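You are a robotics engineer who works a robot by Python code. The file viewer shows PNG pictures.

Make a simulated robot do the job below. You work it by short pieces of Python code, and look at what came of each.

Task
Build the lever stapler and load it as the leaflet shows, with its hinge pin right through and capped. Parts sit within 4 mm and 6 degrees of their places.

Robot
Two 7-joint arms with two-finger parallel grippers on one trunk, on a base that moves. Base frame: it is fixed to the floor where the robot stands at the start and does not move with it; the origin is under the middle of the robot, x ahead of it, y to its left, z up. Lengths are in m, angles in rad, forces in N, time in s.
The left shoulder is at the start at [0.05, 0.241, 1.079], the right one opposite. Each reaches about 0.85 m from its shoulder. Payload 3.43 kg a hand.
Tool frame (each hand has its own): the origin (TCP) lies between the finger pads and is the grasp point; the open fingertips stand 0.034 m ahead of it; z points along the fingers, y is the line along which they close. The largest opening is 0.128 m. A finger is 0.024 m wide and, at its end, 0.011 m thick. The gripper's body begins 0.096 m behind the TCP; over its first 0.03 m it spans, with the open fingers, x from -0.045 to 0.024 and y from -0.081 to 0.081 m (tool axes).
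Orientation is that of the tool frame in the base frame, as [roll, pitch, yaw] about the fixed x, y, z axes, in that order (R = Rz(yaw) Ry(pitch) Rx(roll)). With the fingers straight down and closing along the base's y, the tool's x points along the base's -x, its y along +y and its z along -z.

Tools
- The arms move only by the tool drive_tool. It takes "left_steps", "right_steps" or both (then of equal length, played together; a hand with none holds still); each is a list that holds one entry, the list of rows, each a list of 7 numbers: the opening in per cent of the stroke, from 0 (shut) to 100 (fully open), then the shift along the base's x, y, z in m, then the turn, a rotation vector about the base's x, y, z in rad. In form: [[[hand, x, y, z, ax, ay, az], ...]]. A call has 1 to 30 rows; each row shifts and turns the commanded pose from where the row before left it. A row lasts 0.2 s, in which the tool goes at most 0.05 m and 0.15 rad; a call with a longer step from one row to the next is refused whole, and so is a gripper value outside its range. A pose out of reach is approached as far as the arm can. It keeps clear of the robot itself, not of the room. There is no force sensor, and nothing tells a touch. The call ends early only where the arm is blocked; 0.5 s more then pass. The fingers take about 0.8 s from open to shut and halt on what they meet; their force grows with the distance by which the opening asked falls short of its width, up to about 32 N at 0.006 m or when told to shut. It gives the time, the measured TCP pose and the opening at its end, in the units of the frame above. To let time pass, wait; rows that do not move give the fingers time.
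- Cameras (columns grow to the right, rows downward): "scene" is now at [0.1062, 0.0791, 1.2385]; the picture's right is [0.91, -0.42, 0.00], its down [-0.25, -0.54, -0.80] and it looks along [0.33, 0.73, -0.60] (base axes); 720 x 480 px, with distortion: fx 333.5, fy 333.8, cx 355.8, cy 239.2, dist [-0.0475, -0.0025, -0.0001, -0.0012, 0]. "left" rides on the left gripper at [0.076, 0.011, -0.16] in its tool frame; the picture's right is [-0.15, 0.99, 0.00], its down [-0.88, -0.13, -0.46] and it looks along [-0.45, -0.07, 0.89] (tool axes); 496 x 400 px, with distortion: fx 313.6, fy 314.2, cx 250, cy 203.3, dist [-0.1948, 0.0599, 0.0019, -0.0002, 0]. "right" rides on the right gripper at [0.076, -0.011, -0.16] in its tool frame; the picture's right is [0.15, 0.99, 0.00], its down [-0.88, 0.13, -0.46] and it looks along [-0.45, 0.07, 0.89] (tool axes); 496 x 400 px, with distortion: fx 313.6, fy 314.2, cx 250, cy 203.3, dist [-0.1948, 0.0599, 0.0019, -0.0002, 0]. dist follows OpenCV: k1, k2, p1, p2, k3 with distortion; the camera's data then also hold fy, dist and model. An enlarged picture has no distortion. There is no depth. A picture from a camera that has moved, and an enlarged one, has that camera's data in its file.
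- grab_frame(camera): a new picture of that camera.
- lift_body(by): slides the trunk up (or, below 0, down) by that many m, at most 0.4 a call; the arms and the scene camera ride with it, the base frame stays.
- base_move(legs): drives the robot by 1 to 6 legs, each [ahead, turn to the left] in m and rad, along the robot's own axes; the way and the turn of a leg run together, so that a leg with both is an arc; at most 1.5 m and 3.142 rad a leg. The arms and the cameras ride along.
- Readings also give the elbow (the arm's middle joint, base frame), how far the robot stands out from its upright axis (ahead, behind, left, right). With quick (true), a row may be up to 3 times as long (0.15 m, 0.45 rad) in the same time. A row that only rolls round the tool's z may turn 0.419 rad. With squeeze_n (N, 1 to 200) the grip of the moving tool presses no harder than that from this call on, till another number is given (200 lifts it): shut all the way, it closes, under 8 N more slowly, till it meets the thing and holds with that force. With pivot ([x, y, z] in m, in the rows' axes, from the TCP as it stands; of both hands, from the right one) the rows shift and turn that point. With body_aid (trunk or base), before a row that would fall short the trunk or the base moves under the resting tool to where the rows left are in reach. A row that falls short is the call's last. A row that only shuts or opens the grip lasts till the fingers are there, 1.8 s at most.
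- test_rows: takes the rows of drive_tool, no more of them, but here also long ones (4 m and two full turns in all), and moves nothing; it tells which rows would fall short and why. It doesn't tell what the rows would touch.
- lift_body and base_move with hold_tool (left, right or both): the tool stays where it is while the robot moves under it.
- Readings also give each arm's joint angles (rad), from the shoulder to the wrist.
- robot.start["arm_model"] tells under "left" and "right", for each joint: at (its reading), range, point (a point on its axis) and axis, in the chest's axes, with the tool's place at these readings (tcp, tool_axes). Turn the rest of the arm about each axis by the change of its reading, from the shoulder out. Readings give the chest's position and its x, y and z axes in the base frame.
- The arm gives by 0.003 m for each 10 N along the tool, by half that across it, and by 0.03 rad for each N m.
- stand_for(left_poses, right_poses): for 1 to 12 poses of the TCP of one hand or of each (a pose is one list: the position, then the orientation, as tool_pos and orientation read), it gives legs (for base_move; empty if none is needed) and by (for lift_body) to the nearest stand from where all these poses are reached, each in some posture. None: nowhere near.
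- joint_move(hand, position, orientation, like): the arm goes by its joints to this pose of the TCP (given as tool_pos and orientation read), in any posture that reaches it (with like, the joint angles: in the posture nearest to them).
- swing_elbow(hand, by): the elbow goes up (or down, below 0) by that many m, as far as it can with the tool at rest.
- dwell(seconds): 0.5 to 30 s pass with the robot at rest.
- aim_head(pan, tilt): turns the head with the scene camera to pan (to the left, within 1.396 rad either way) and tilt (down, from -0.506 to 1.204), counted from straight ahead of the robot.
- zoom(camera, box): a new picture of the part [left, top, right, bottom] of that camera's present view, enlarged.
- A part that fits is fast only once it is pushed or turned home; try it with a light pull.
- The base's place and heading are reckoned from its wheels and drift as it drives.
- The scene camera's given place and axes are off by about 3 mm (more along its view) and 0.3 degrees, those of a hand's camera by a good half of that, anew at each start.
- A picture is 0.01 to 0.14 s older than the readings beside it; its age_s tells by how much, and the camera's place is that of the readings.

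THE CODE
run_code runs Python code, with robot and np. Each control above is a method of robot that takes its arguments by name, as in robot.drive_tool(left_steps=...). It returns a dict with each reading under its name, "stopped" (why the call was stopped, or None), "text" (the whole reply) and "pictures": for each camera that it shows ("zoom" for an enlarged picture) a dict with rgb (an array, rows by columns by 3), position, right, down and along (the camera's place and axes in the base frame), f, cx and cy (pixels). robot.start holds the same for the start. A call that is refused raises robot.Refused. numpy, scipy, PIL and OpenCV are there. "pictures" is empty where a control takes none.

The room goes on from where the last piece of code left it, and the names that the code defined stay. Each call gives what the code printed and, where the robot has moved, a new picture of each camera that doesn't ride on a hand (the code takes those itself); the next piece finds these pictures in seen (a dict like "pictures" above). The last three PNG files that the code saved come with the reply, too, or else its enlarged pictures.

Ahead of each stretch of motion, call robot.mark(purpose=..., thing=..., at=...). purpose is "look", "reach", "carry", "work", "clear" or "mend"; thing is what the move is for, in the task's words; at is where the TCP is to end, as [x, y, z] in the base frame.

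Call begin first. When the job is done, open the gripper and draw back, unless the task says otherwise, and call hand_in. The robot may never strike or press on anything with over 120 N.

Request:
begin()

```text
The code runs in /workdir/runs/start0.
t: 0.0
left_tool_pos: [0.3625, 0.4044, 1.0559]
left_orientation: [-3.14, 0.001, -3.141]
left_opening: 0.1279
left_joint angles: [-0.059, 2.143, 0.34, 1.794, 2.19, -1.67, 0.374]
left_elbow: [0.0798, 0.4947, 1.2507]
right_tool_pos: [0.3685, 0.0399, 1.1095]
right_orientation: [3.14, 0.0, 3.141]
right_opening: 0.1278
right_joint angles: [2.189, 0.061, -1.464, 1.34, -0.986, 1.822, -1.751]
right_elbow: [0.3044, -0.2371, 1.2608]
trunk travel left (down, up): [-0.25, 0.151]
robot x, y, heading: [0.0002, -0.0002, 0.003]
stands out: [0.415, 0.28, 0.57, 0.299]
chest position: [-0.0001, -0.0013, 1.0793]
chest axes: [[1.0, 0.0, 0.0], [0.0, 1.0, 0.0], [0.0, 0.0, 1.0]]
head pan, tilt: [1.141, 0.642]
at 0 s; pictures: scene
```

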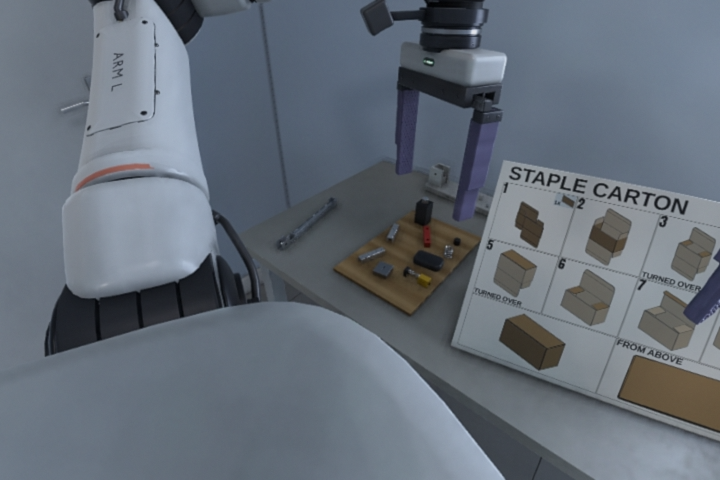

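```python
import numpy as np, cv2
from PIL import Image
print(robot.start.keys())
print(robot.start['text'])
r=robot.zoom(camera='scene', box=[320,180,500,320])
Image.fromarray(r['pictures']['zoom']['rgb']).save('z1.png')
print({k:v for k,v in r['pictures']['zoom'].items() if k!='rgb'}, r['pictures']['zoom']['rgb'].shape)
r=robot.zoom(camera='scene', box=[440,150,720,450])
Image.fromarray(r['pictures']['zoom']['rgb']).save('z2.png')
r=robot.grab_frame(camera='left')
Image.fromarray(r['pictures']['left']['rgb']).save('z3.png')
print(robot.start['arm_model'])
```

```text
dict_keys(['stopped', 'text', 't', 'left_tool_pos', 'left_orientation', 'left_opening', 'left_joint angles', 'left_elbow', 'right_tool_pos', 'right_orientation', 'right_opening', 'right_joint angles', 'right_elbow', 'trunk travel left (down, up)', 'robot x, y, heading', 'stands out', 'chest position', 'chest axes', 'head pan, tilt', 'pictures', 'arm_model'])
t: 0.0
left_tool_pos: [0.3625, 0.4044, 1.0559]
left_orientation: [-3.14, 0.001, -3.141]
left_opening: 0.1279
left_joint angles: [-0.059, 2.143, 0.34, 1.794, 2.19, -1.67, 0.374]
left_elbow: [0.0798, 0.4947, 1.2507]
right_tool_pos: [0.3685, 0.0399, 1.1095]
right_orientation: [3.14, 0.0, 3.141]
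right_opening: 0.1278
right_joint angles: [2.189, 0.061, -1.464, 1.34, -0.986, 1.822, -1.751]
right_elbow: [0.3044, -0.2371, 1.2608]
trunk travel left (down, up): [-0.25, 0.151]
robot x, y, heading: [0.0002, -0.0002, 0.003]
stands out: [0.415, 0.28, 0.57, 0.299]
chest position: [-0.0001, -0.0013, 1.0793]
chest axes: [[1.0, 0.0, 0.0], [0.0, 1.0, 0.0], [0.0, 0.0, 1.0]]
head pan, tilt: [1.141, 0.642]
{'position': array([0.1062, 0.0791, 1.2385]), 'right': array([ 0.9092, -0.4163,  0.    ]), 'down': array([-0.2494, -0.5448, -0.8006]), 'along': array([ 0.3333,  0.728 , -0.5992]), 'f': 1135.0, 'cx': 172.1, 'cy': 203.4, 'age_s': 0.096} (482, 720, 3)
{'left': {'at': [-0.05899, 2.14379, 0.34069, 1.7935, 2.19004, -1.67045, 0.37263], 'range': [[-1.15192, 2.96706], [-0.40143, 2.56563], [-2.56563, 2.56563], [0.03491, 2.51327], [-2.86234, 2.86234], [-2.00713, 2.00713], [-3.00197, 3.00197]], 'point': [[0.05, 0.1767, 0.0], [0.05, 0.2411, 0.0], [0.053, 0.3193, 0.0503], [0.0791, 0.498, 0.1723], [0.1729, 0.4788, 0.1934], [0.3619, 0.4049, 0.2137], [0.3619, 0.4049, 0.1587]], 'axis': [[0.0, -1.0, 0.0], [0.9983, 0.0, -0.059], [-0.032, -0.8402, -0.5413], [0.2869, 0.511, -0.8103], [-0.9267, 0.3623, -0.0996], [-0.3641, -0.9314, -0.0001], [-0.0001, 0.0, 1.0]], 'slides': [False, False, False, False, False, False, False], 'tcp': [0.362, 0.4049, -0.0223], 'tool_axes': [[-1.0, 0.0, -0.0001], [0.0, 1.0, 0.0], [0.0001, 0.0, -1.0]]}, 'right': {'at': [2.18812, 0.06091, -1.46363, 1.34006, -0.98611, 1.82282, -1.75126], 'range': [[-1.15192, 2.96706], [-0.40143, 2.56563], [-2.56563, 2.56563], [0.03491, 2.51327], [-2.86234, 2.86234], [-2.00713, 2.00713], [-3.00197, 3.00197]], 'point': [[0.05, -0.1768, 0.0], [0.05, -0.2412, 0.0], [0.1257, -0.2468, 0.0537], [0.3021, -0.2402, 0.1816], [0.3347, -0.1545, 0.2164], [0.3701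, 0.0398, 0.2676], [0.3702, 0.0399, 0.2126]], 'axis': [[0.0, -1.0, 0.0], [0.5788, 0.0, -0.8154], [0.8139, -0.0609, 0.5778], [-0.5808, -0.1068, 0.807], [0.1739, 0.9522, 0.2512], [-0.9837, 0.1798, -0.0003], [0.0007, 0.0019, -1.0]], 'slides': [False, False, False, False, False, False, False], 'tcp': [0.3703, 0.0402, 0.0316], 'tool_axes': [[-1.0, 0.0002, -0.0007], [0.0002, 1.0, 0.0019], [0.0007, 0.0019, -1.0]]}}
at 0 s; pictures: z1.png, z2.png, z3.png
```

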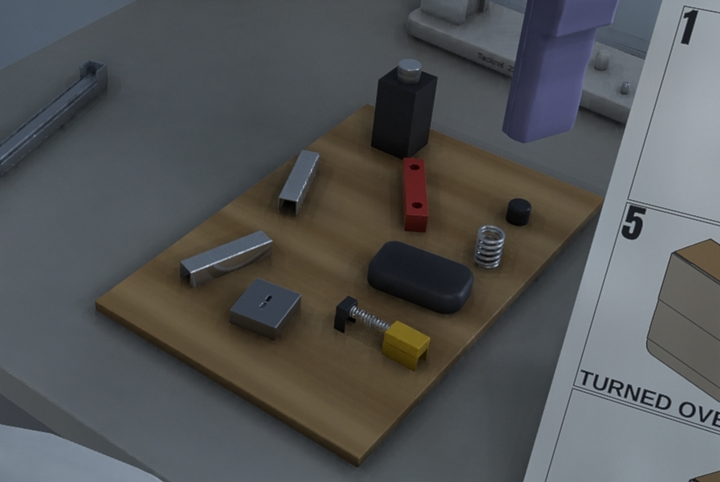

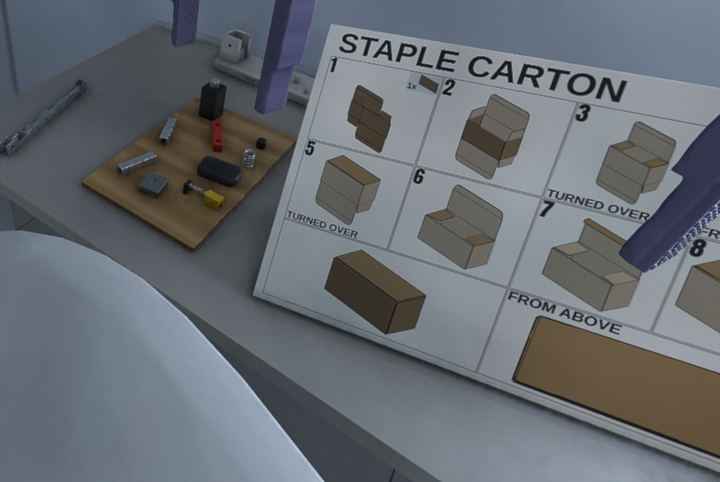

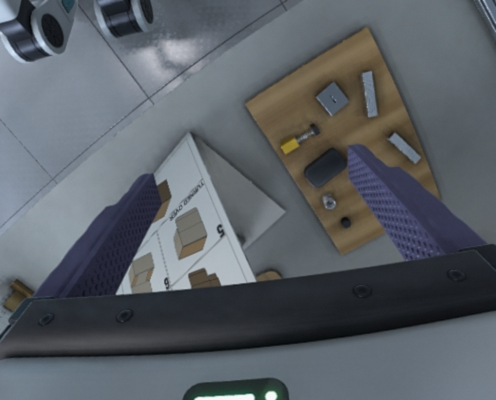

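```python
r=robot.grab_frame(camera='right')
Image.fromarray(r['pictures']['right']['rgb']).save('z1.png')
robot.mark(purpose='look', thing='stapler leaflet', at=[0.3625,0.4044,1.0559])
r=robot.aim_head(pan=0.3,tilt=0.6)
print(r['text'])
```

```text
t: 1.6
left_tool_pos: [0.3625, 0.4044, 1.0559]
left_orientation: [-3.14, 0.001, -3.141]
left_opening: 0.1279
left_joint angles: [-0.059, 2.143, 0.34, 1.794, 2.19, -1.67, 0.374]
left_elbow: [0.0798, 0.4947, 1.2507]
right_tool_pos: [0.3685, 0.0399, 1.1095]
right_orientation: [3.14, 0.0, 3.141]
right_opening: 0.1278
right_joint angles: [2.189, 0.061, -1.464, 1.34, -0.986, 1.822, -1.751]
right_elbow: [0.3044, -0.2371, 1.2608]
trunk travel left (down, up): [-0.25, 0.151]
robot x, y, heading: [0.0002, -0.0002, 0.003]
stands out: [0.415, 0.28, 0.57, 0.299]
chest position: [-0.0001, -0.0013, 1.0793]
chest axes: [[1.0, 0.0, 0.0], [0.0, 1.0, 0.0], [0.0, 0.0, 1.0]]
head pan, tilt: [0.298, 0.599]
at 2 s; pictures: scene, z1.png
```

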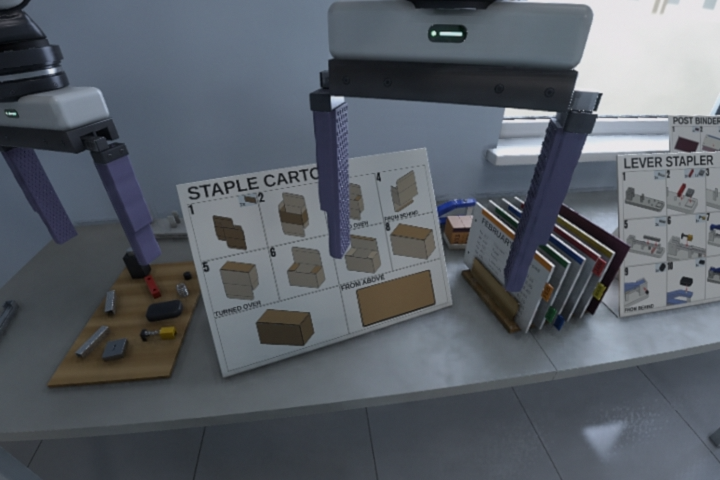

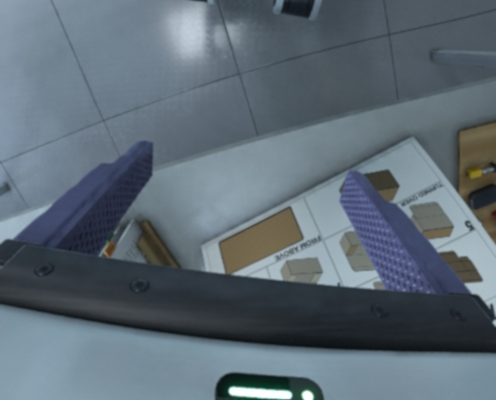

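```python
def sv(r,cam,name):
    p=r['pictures'][cam]; Image.fromarray(p['rgb']).save(name); return p
pA=seen['scene']
p=sv(robot.zoom(camera='scene', box=[410,170,530,270]),'zoom','z1.png')
p=sv(robot.zoom(camera='scene', box=[0,190,240,400]),'zoom','z2.png')
pA_zoom=p
r=robot.aim_head(pan=-0.6,tilt=0.45)
print(r['text'])
```

```text
t: 3.2
left_tool_pos: [0.3625, 0.4044, 1.0559]
left_orientation: [-3.14, 0.001, -3.141]
left_opening: 0.1279
left_joint angles: [-0.059, 2.143, 0.34, 1.794, 2.19, -1.67, 0.372]
left_elbow: [0.0798, 0.4947, 1.2507]
right_tool_pos: [0.3685, 0.0399, 1.1095]
right_orientation: [3.14, 0.0, 3.141]
right_opening: 0.1278
right_joint angles: [2.189, 0.061, -1.464, 1.34, -0.986, 1.822, -1.751]
right_elbow: [0.3044, -0.2371, 1.2608]
trunk travel left (down, up): [-0.25, 0.151]
robot x, y, heading: [0.0002, -0.0002, 0.003]
stands out: [0.415, 0.28, 0.57, 0.299]
chest position: [-0.0001, -0.0013, 1.0792]
chest axes: [[1.0, 0.0, 0.0], [0.0, 1.0, 0.0], [0.0, 0.0, 1.0]]
head pan, tilt: [-0.6, 0.452]
at 3 s; pictures: scene, z1.png, z2.png
```

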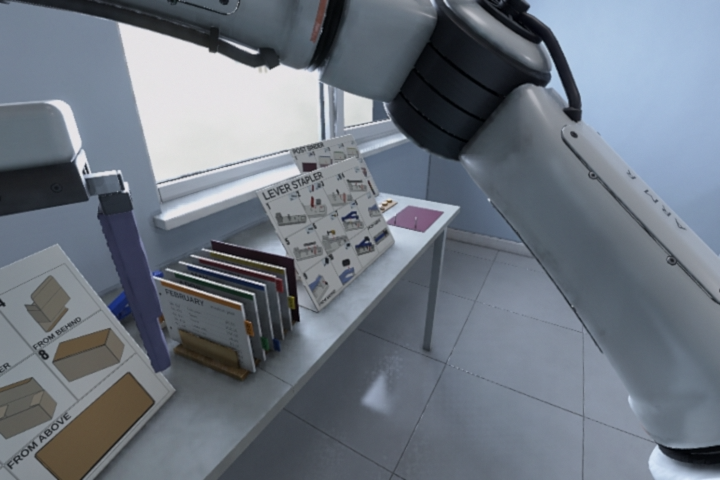

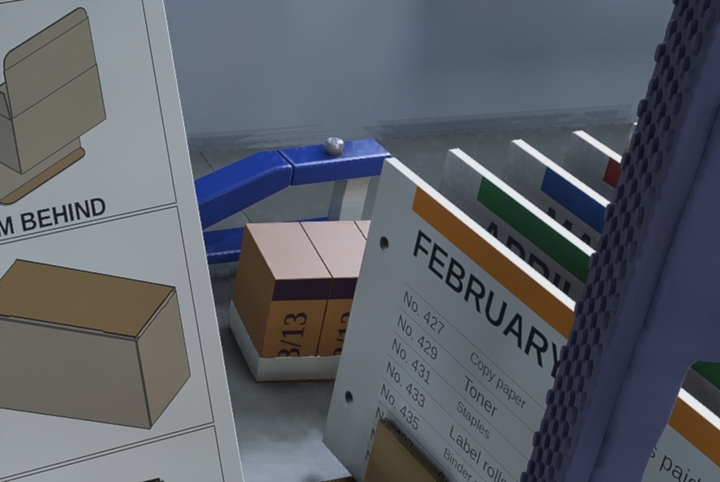

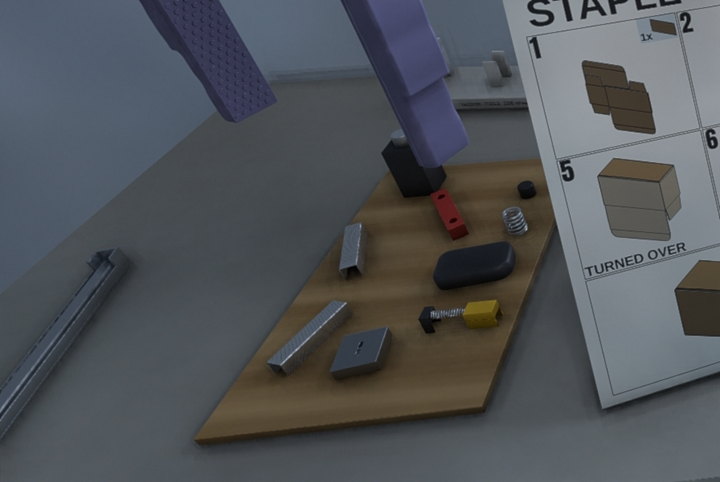

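```python
pB=seen['scene']
print({k:v for k,v in pB.items() if k!='rgb'})
pl0=sv(robot.zoom(camera='scene', box=[245,150,405,320]),'zoom','z1.png')
pl1=sv(robot.zoom(camera='scene', box=[255,155,385,240]),'zoom','z2.png')
pl2=sv(robot.zoom(camera='scene', box=[280,225,400,315]),'zoom','z3.png')
print(pl0['f'],pl1['f'],pl2['f'])
```

```text
{'position': array([ 0.1459, -0.0519,  1.2557]), 'right': array([-0.5645, -0.8254,  0.    ]), 'down': array([-0.3599,  0.2462, -0.8999]), 'along': array([ 0.7428, -0.508 , -0.4361]), 'f': 333.5, 'cx': 355.8, 'cy': 239.2, 'fy': 333.8, 'dist': array([-0.0475, -0.0025, -0.0001, -0.0012,  0.    ]), 'model': 'radial', 'age_s': 0.082}
939.7 1836.6 1781.1
at 3 s; pictures: z1.png, z2.png, z3.png
```

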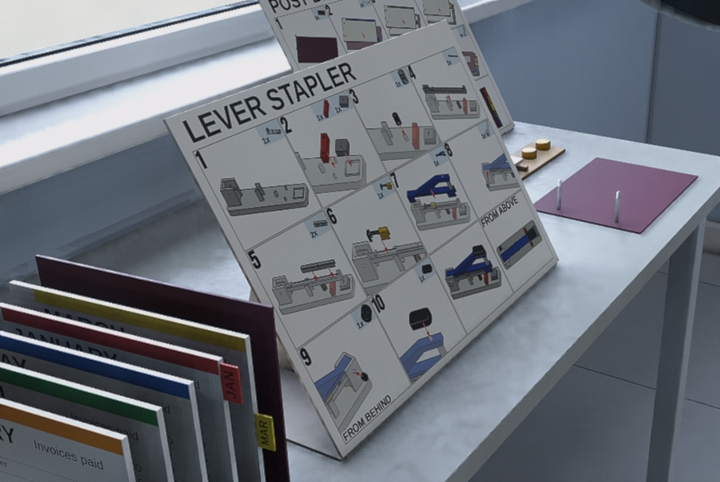

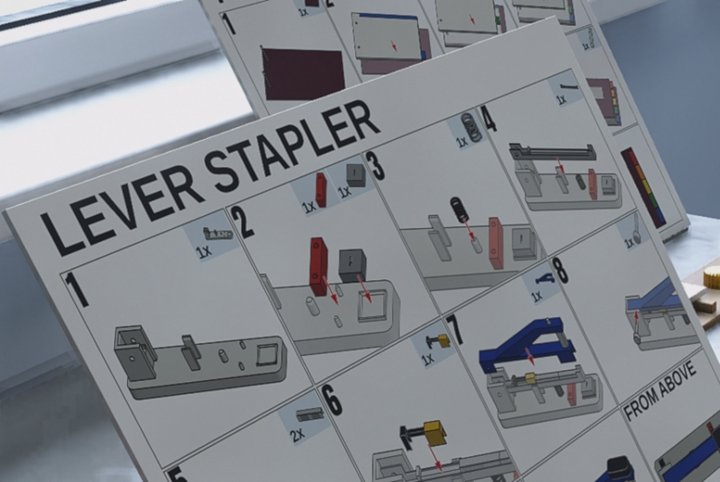

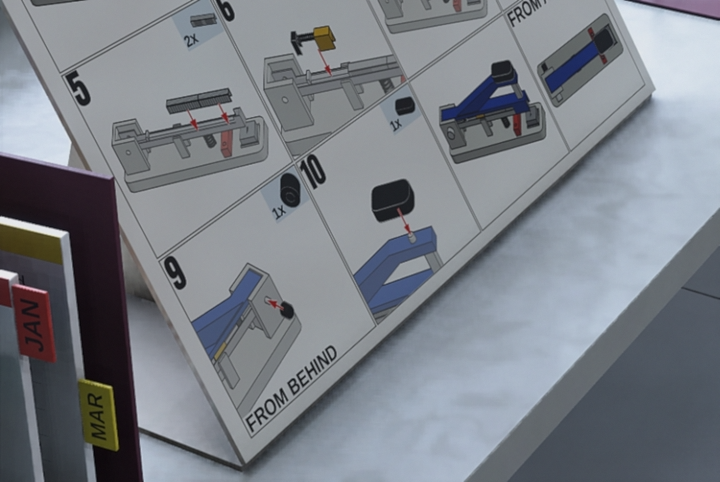

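```python
def K(p): return np.array([[p['f'],0,p['cx']],[0,p.get('fy',p['f']),p['cy']],[0,0,1.]])
def Rc(p): return np.array([p['right'],p['down'],p['along']])
def ray(p,u,v):
    if 'dist' in p and p['dist'] is not None and np.any(np.array(p['dist'])!=0):
        x,y=cv2.undistortPointsIter(np.array([[[u,v]]],float),K(p),np.array(p['dist'],float),None,None,(3,100,1e-9))[0,0]
    else:
        x,y=(u-p['cx'])/p['f'],(v-p['cy'])/p.get('fy',p['f'])
    d=Rc(p).T@np.array([x,y,1.]); return d/np.linalg.norm(d)
def onz(p,u,v,z):
    d=ray(p,u,v); o=np.array(p['position']); return o+d*(z-o[2])/d[2]
def proj(p,X):
    X=np.atleast_2d(np.array(X,float)); c=(X-np.array(p['position']))@Rc(p).T
    dist=np.array(p['dist'],float) if 'dist' in p and p['dist'] is not None else np.zeros(5)
    uv,_=cv2.projectPoints(c,np.zeros(3),np.zeros(3),K(p),dist); return uv[:,0,:]
def tri(obs):
    A=np.zeros((3,3));b=np.zeros(3)
    for p,u,v in obs:
        d=ray(p,u,v);M=np.eye(3)-np.outer(d,d);A+=M;b+=M@np.array(p['position'])
    X=np.linalg.solve(A,b)
    return X,[np.round(proj(p,X)[0]-[u,v],1) for p,u,v in obs]
src=np.float32([[165,120],[445,18],[558,261],[341,459]])
W,H=2400,1900
dst=np.float32([[0,0],[W,0],[W,H],[0,H]])
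H0=cv2.getPerspectiveTransform(src,dst)
acc=np.zeros((H,W,3));wt=np.zeros((H,W))
for x0 in range(250,380,40):
    for y0 in range(150,310,32):
        p=robot.zoom(camera='scene', box=[x0,y0,x0+66,y0+44])['pictures']['zoom']
        Hm=H0@K(pl0)@Rc(pl0)@Rc(p).T@np.linalg.inv(K(p))
        w=cv2.warpPerspective(p['rgb'].astype(np.float32),Hm,(W,H),flags=cv2.INTER_CUBIC)
        m=np.zeros(p['rgb'].shape[:2],np.float32);m[4:-4,4:-4]=1
        m=cv2.warpPerspective(m,Hm,(W,H))
        acc+=w*m[...,None];wt+=m
leaf=np.clip(acc/np.maximum(wt,1e-3)[...,None]*1.6,0,255).astype(np.uint8)
Image.fromarray(leaf).resize((1400,1108)).save('z1.png')
Image.fromarray(leaf[200:800,0:1250]).save('z2.png')
Image.fromarray(leaf[200:800,1150:2400]).save('z3.png')
print(p['f'])
```

```text
3608.7
at 3 s; pictures: z1.png, z2.png, z3.png
```

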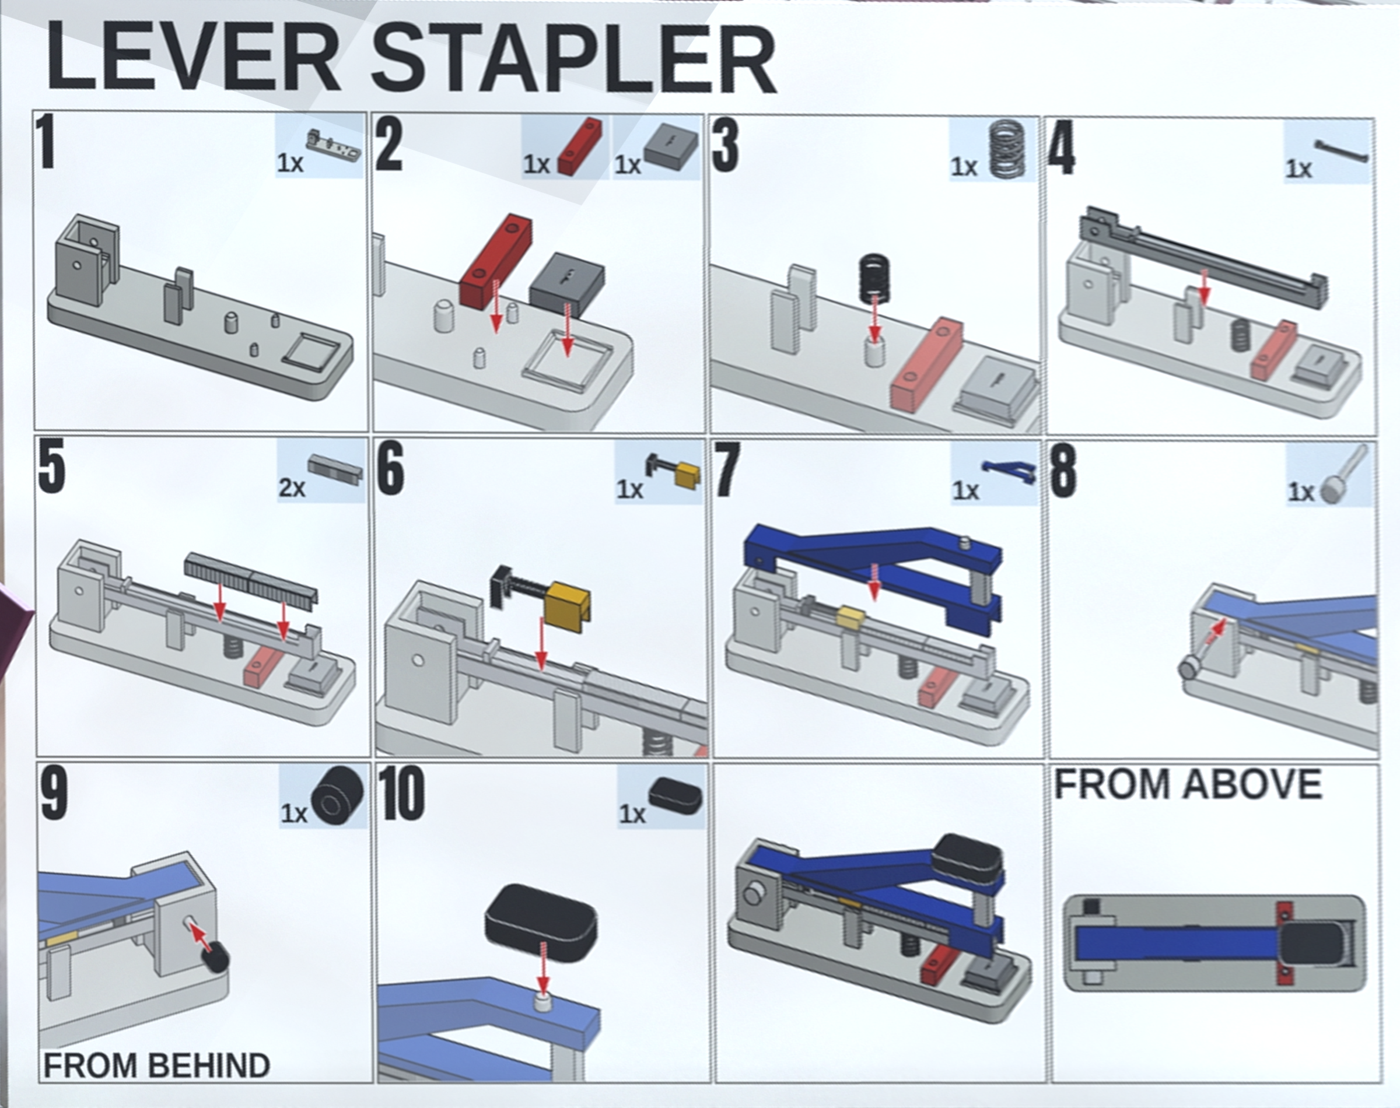

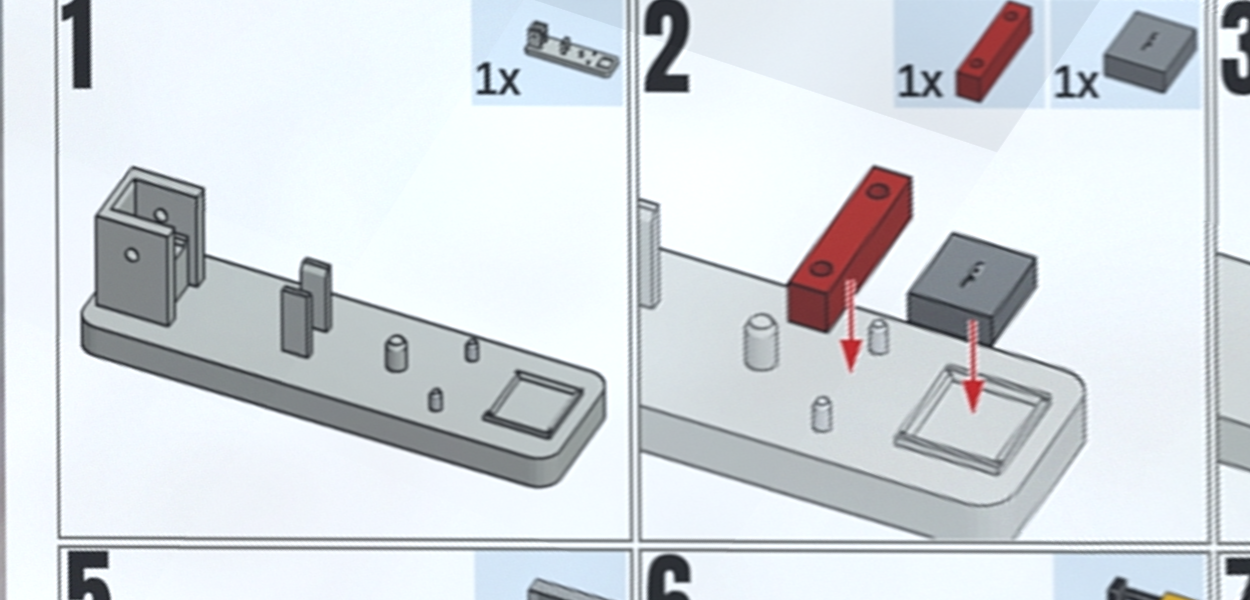

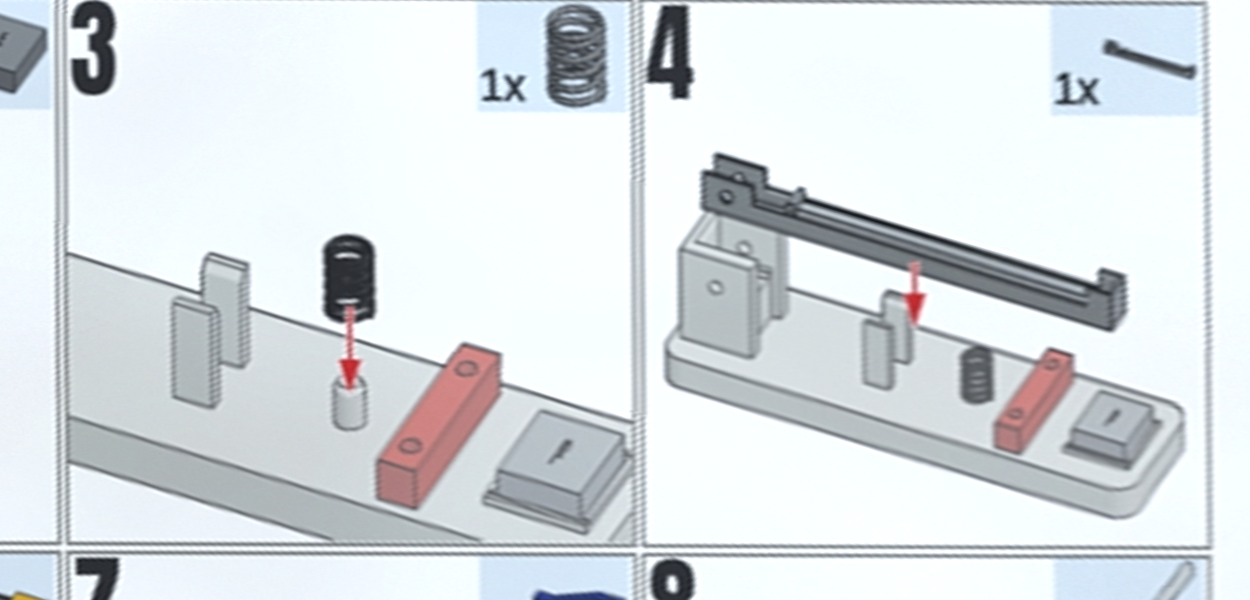

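```python
Image.fromarray(leaf[740:1310,0:1250]).save('z1.png')
Image.fromarray(leaf[740:1310,1150:2400]).save('z2.png')
Image.fromarray(leaf[1300:1880,0:2400]).resize((1800,435)).save('z3.png')
Image.fromarray(leaf).save('/tmp/leaf.png')
```

```text
at 3 s; pictures: z1.png, z2.png, z3.png
```

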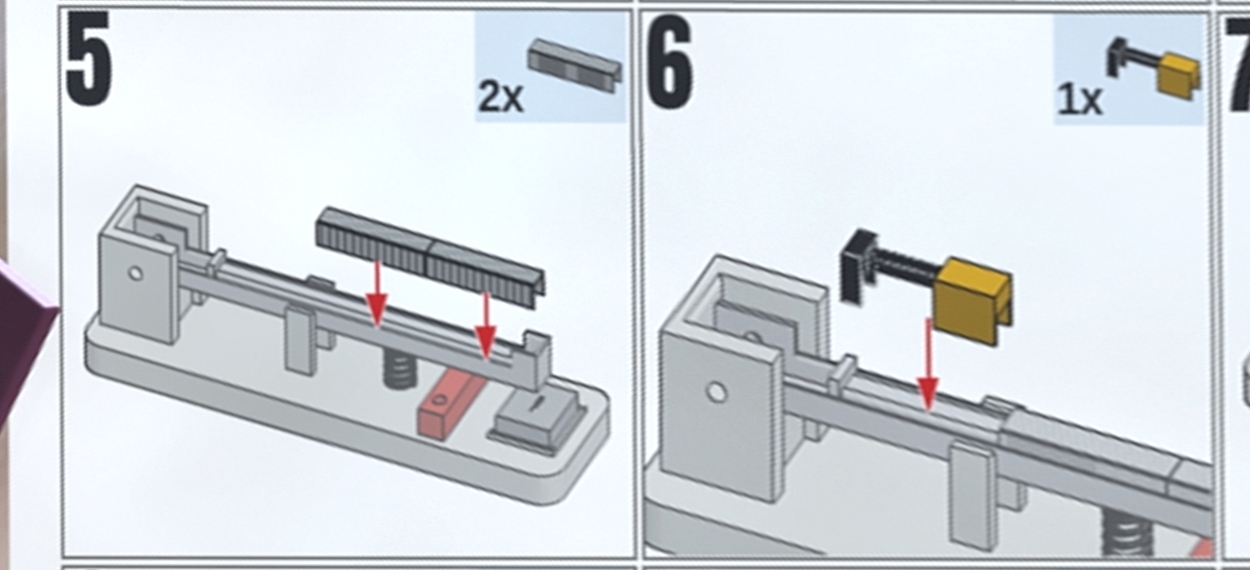

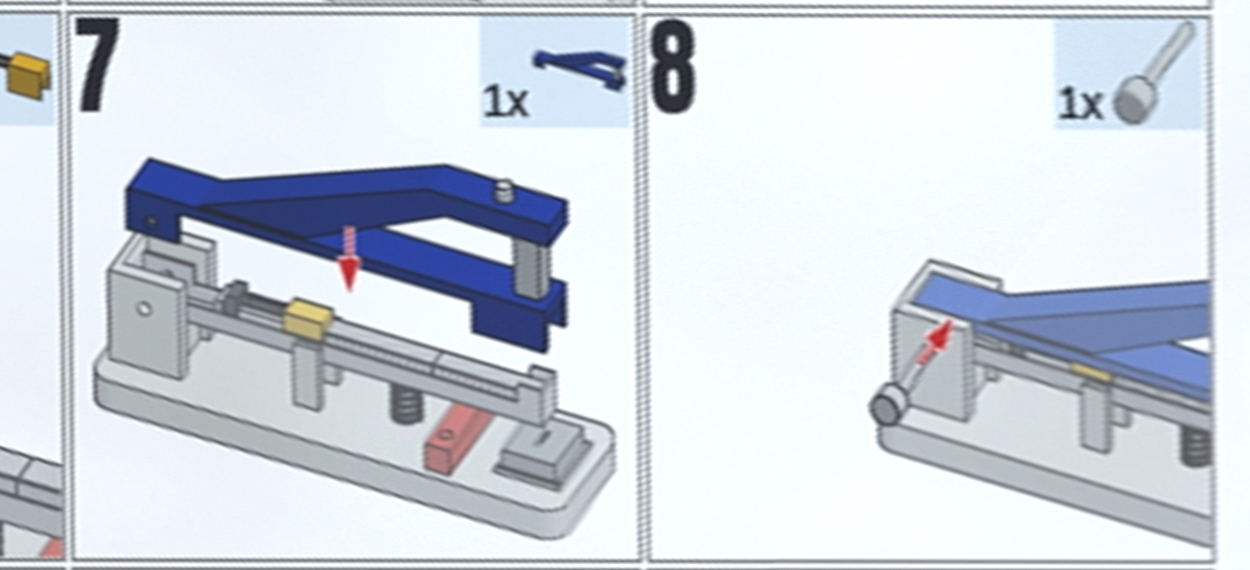

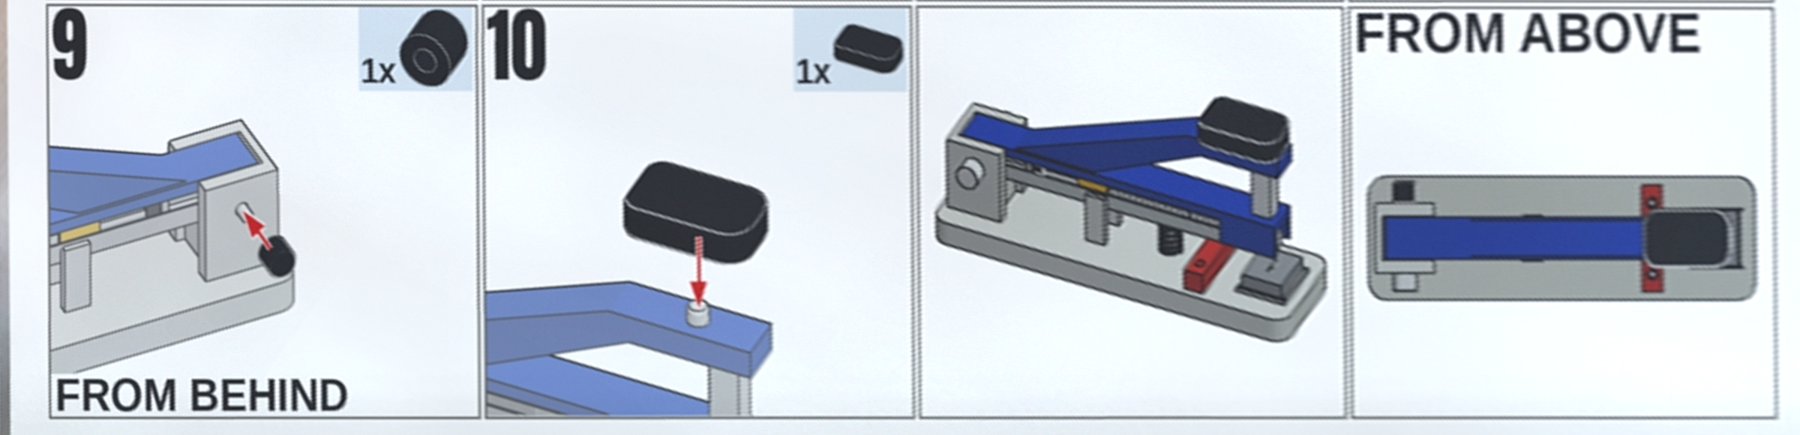

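```python
pS=robot.start['pictures']['scene']
pL=robot.grab_frame(camera='left')['pictures']['left']
pR=robot.grab_frame(camera='right')['pictures']['right']
print({k:v for k,v in pL.items() if k!='rgb'})
print(tri([(pS,333,268),(pA,49,386),(pL,368,25)]))
print(tri([(pS,410,315),(pA,169,376),(pL,245,103),(pR,459,126)]))
print(tri([(pS,451,346),(pA,224,378),(pL,189,131),(pR,413,137)]))
print('leaf TL',tri([(pS,505,161),(pA,177,184)]))
print('leaf BR',tri([(pB,175,392),(pA,452,305),(pR,203,244)]))
print('leaf TR',tri([(pB,56,244),(pA,427,148)]))
pLz=sv(robot.zoom(camera='left', box=[240,20,450,260]),'zoom','z1.png')
pLz2=sv(robot.zoom(camera='left', box=[130,110,350,300]),'zoom','z2.png')
Image.fromarray(pA['rgb']).resize((1440,960)).save('z3.png')
```

```text
{'position': array([0.2854, 0.4164, 1.216 ]), 'right': array([1.462e-01, 9.892e-01, 6.000e-04]), 'down': array([ 0.8806, -0.1304,  0.4556]), 'along': array([ 0.4508, -0.066 , -0.8902]), 'f': 313.6, 'cx': 250.0, 'cy': 203.3, 'fy': 314.2, 'dist': array([-0.1948,  0.0599,  0.0019, -0.0002,  0.    ]), 'model': 'radial', 'age_s': 0.087}
(array([0.2765427 , 0.57397695, 0.77202965]), [array([-1.7,  0.6]), array([-3.4,  0.3]), array([-2.3,  5.3])])
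(array([0.35165792, 0.39594044, 0.7793194 ]), [array([-2.6, -0.1]), array([-3.2,  1.1]), array([-2.9, -0.6]), array([-2.6,  4.7])])
(array([0.38036404, 0.3132566 , 0.77819683]), [array([-2. , -0.7]), array([-2.3, -1.1]), array([-0.9,  0.5]), array([-3.2,  0.3])])
leaf TL (array([0.50157809, 0.40728008, 1.03729962]), [array([-0.1,  0.2]), array([-0.1, -0.2])])
leaf BR (array([ 0.64472987, -0.01424141,  0.77493295]), [array([-0.7, -0.6]), array([-1.7,  0.6]), array([-2. , -0.1])])
leaf TR (array([0.74366278, 0.07502845, 1.04357805]), [array([-0. , -0.1]), array([-0. ,  0.1])])
at 3 s; pictures: z1.png, z2.png, z3.png
```

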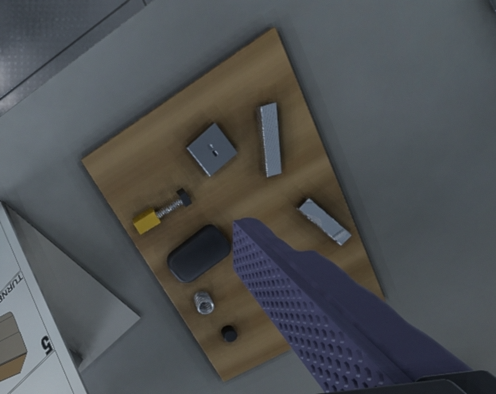

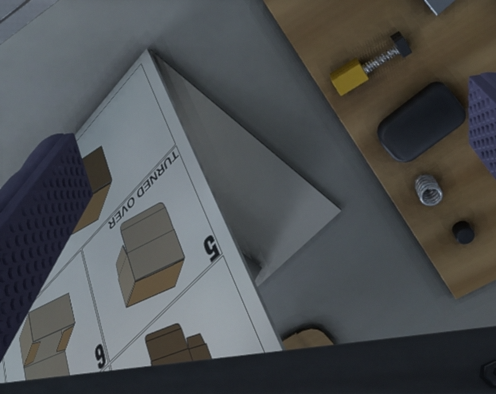

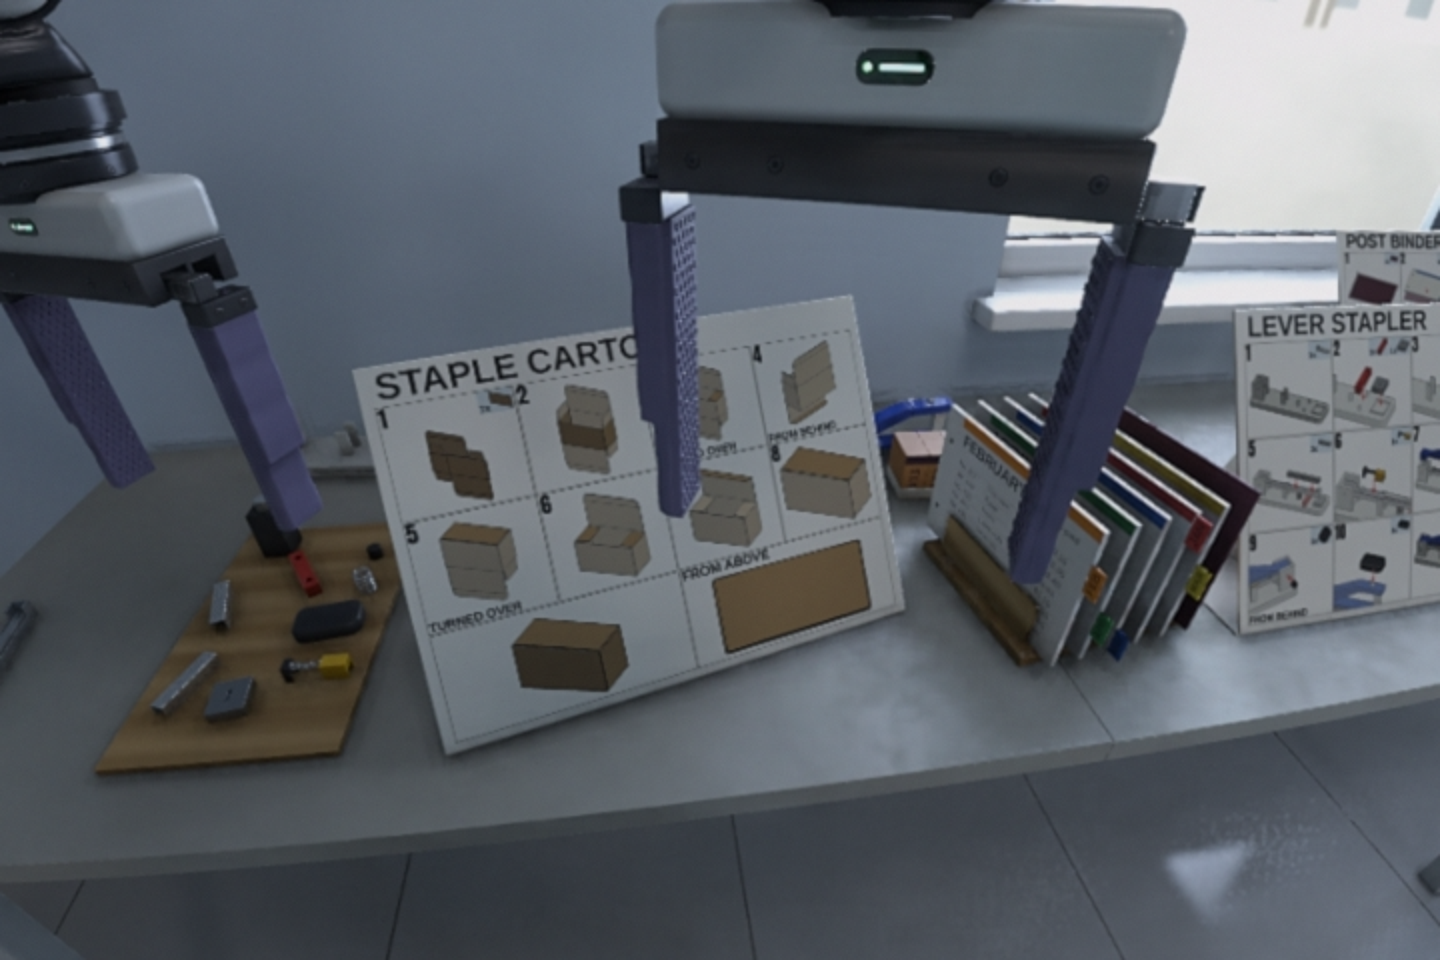

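```python
def topmap(p,z,x0,x1,y0,y1,res=0.002,gain=1.0,grid=0.1):
    # picture: up = +x, left = +y
    xs=np.arange(x1,x0,-res);ys=np.arange(y1,y0,-res)
    Y,X=np.meshgrid(ys,xs);P=np.stack([X.ravel(),Y.ravel(),np.full(X.size,z)],1)
    c=(P-np.array(p['position']))@Rc(p).T
    x=c[:,0]/c[:,2];y=c[:,1]/c[:,2];r2=x*x+y*y
    d=np.array(p['dist']) if 'dist' in p else np.zeros(5)
    k=1+d[0]*r2+d[1]*r2*r2
    xd=x*k+2*d[2]*x*y+d[3]*(r2+2*x*x);yd=y*k+d[2]*(r2+2*y*y)+2*d[3]*x*y
    u=xd*p['f']+p['cx'];v=yd*p.get('fy',p['f'])+p['cy']
    bad=(c[:,2]<=0.01)|(r2>2.5);u[bad]=-10
    im=cv2.remap(p['rgb'],u.reshape(X.shape).astype(np.float32),v.reshape(X.shape).astype(np.float32),cv2.INTER_CUBIC)
    im=np.clip(im*gain,0,255).astype(np.uint8).copy()
    if grid:
        for gx in np.arange(np.ceil(x0/grid)*grid,x1,grid):
            r=int(round((x1-gx)/res));ov=im.copy();cv2.line(ov,(0,r),(im.shape[1],r),(255,255,0),1);im=cv2.addWeighted(ov,.35,im,.65,0);cv2.putText(im,'x%.2f'%gx,(2,r-2),0,0.4,(255,255,0))
        for gy in np.arange(np.ceil(y0/grid)*grid,y1,grid):
            cc=int(round((y1-gy)/res));ov=im.copy();cv2.line(ov,(cc,0),(cc,im.shape[0]),(255,255,0),1);im=cv2.addWeighted(ov,.35,im,.65,0);cv2.putText(im,'%.2f'%gy,(cc+2,12),0,0.4,(255,255,0))
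    return im
Image.fromarray(topmap(pS,0.772,0,1.3,-0.5,1.3,gain=1.5)).save('z1.png')
Image.fromarray(topmap(pA,0.772,0,1.5,-0.8,1.3,gain=1.5)).save('z2.png')
Image.fromarray(topmap(pB,0.772,0,2.0,-1.8,0.5,gain=1.2,res=0.0025)).save('z3.png')
```

```text
at 3 s; pictures: z1.png, z2.png, z3.png
```

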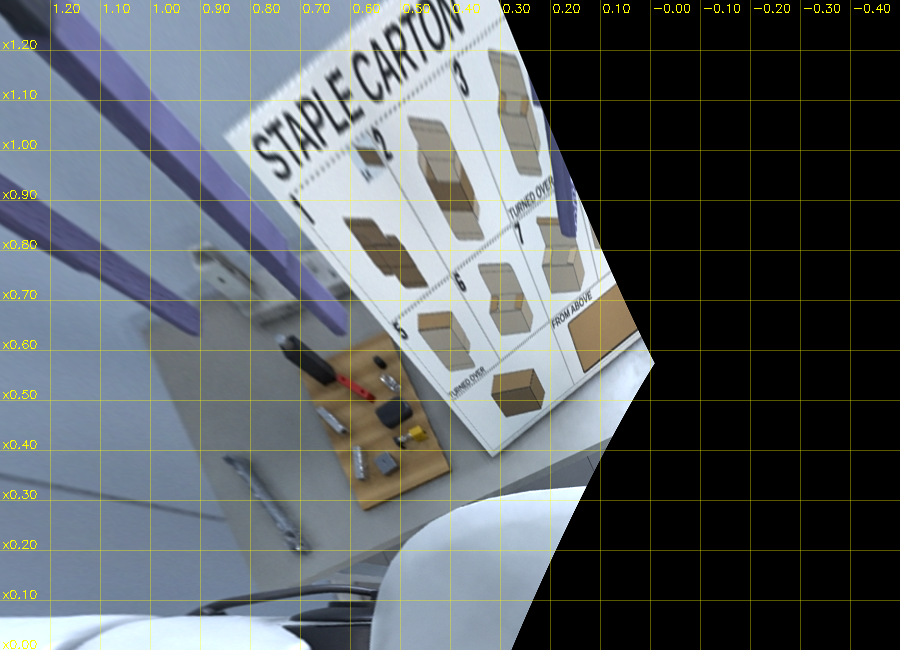

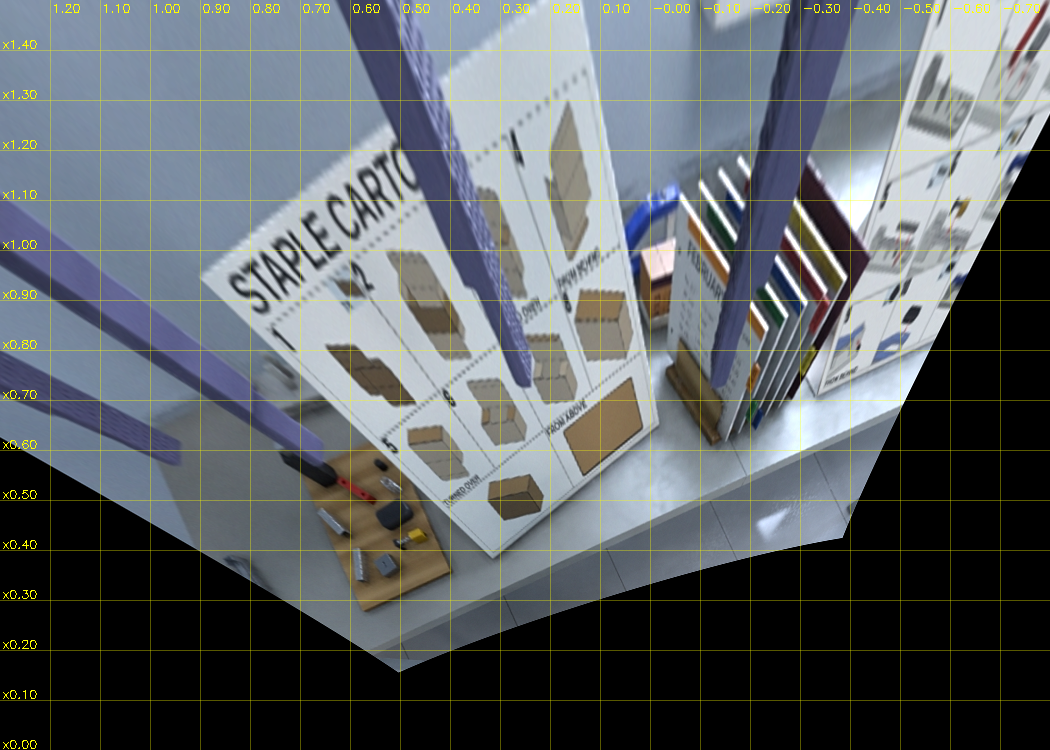

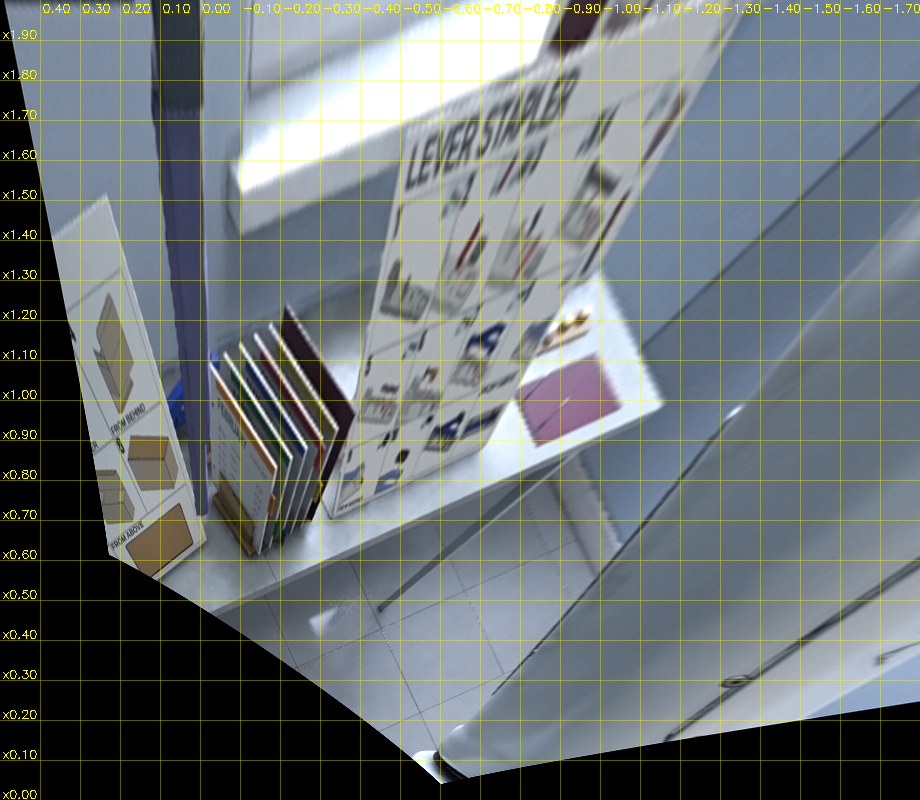

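```python
Image.fromarray(topmap(pL,0.05,-0.1,1.0,-0.6,1.3,gain=1.3)).save('z1.png')
Image.fromarray(topmap(pR,0.05,-0.1,1.0,-0.9,1.0,gain=1.3)).save('z2.png')
Image.fromarray(np.clip(pS['rgb']*1.5,0,255).astype(np.uint8)).resize((1440,960)).save('z3.png')
print([m for m in dir(robot) if not m.startswith('_')])
```

```text
['Refused', 'start']
at 3 s; pictures: z1.png, z2.png, z3.png
```

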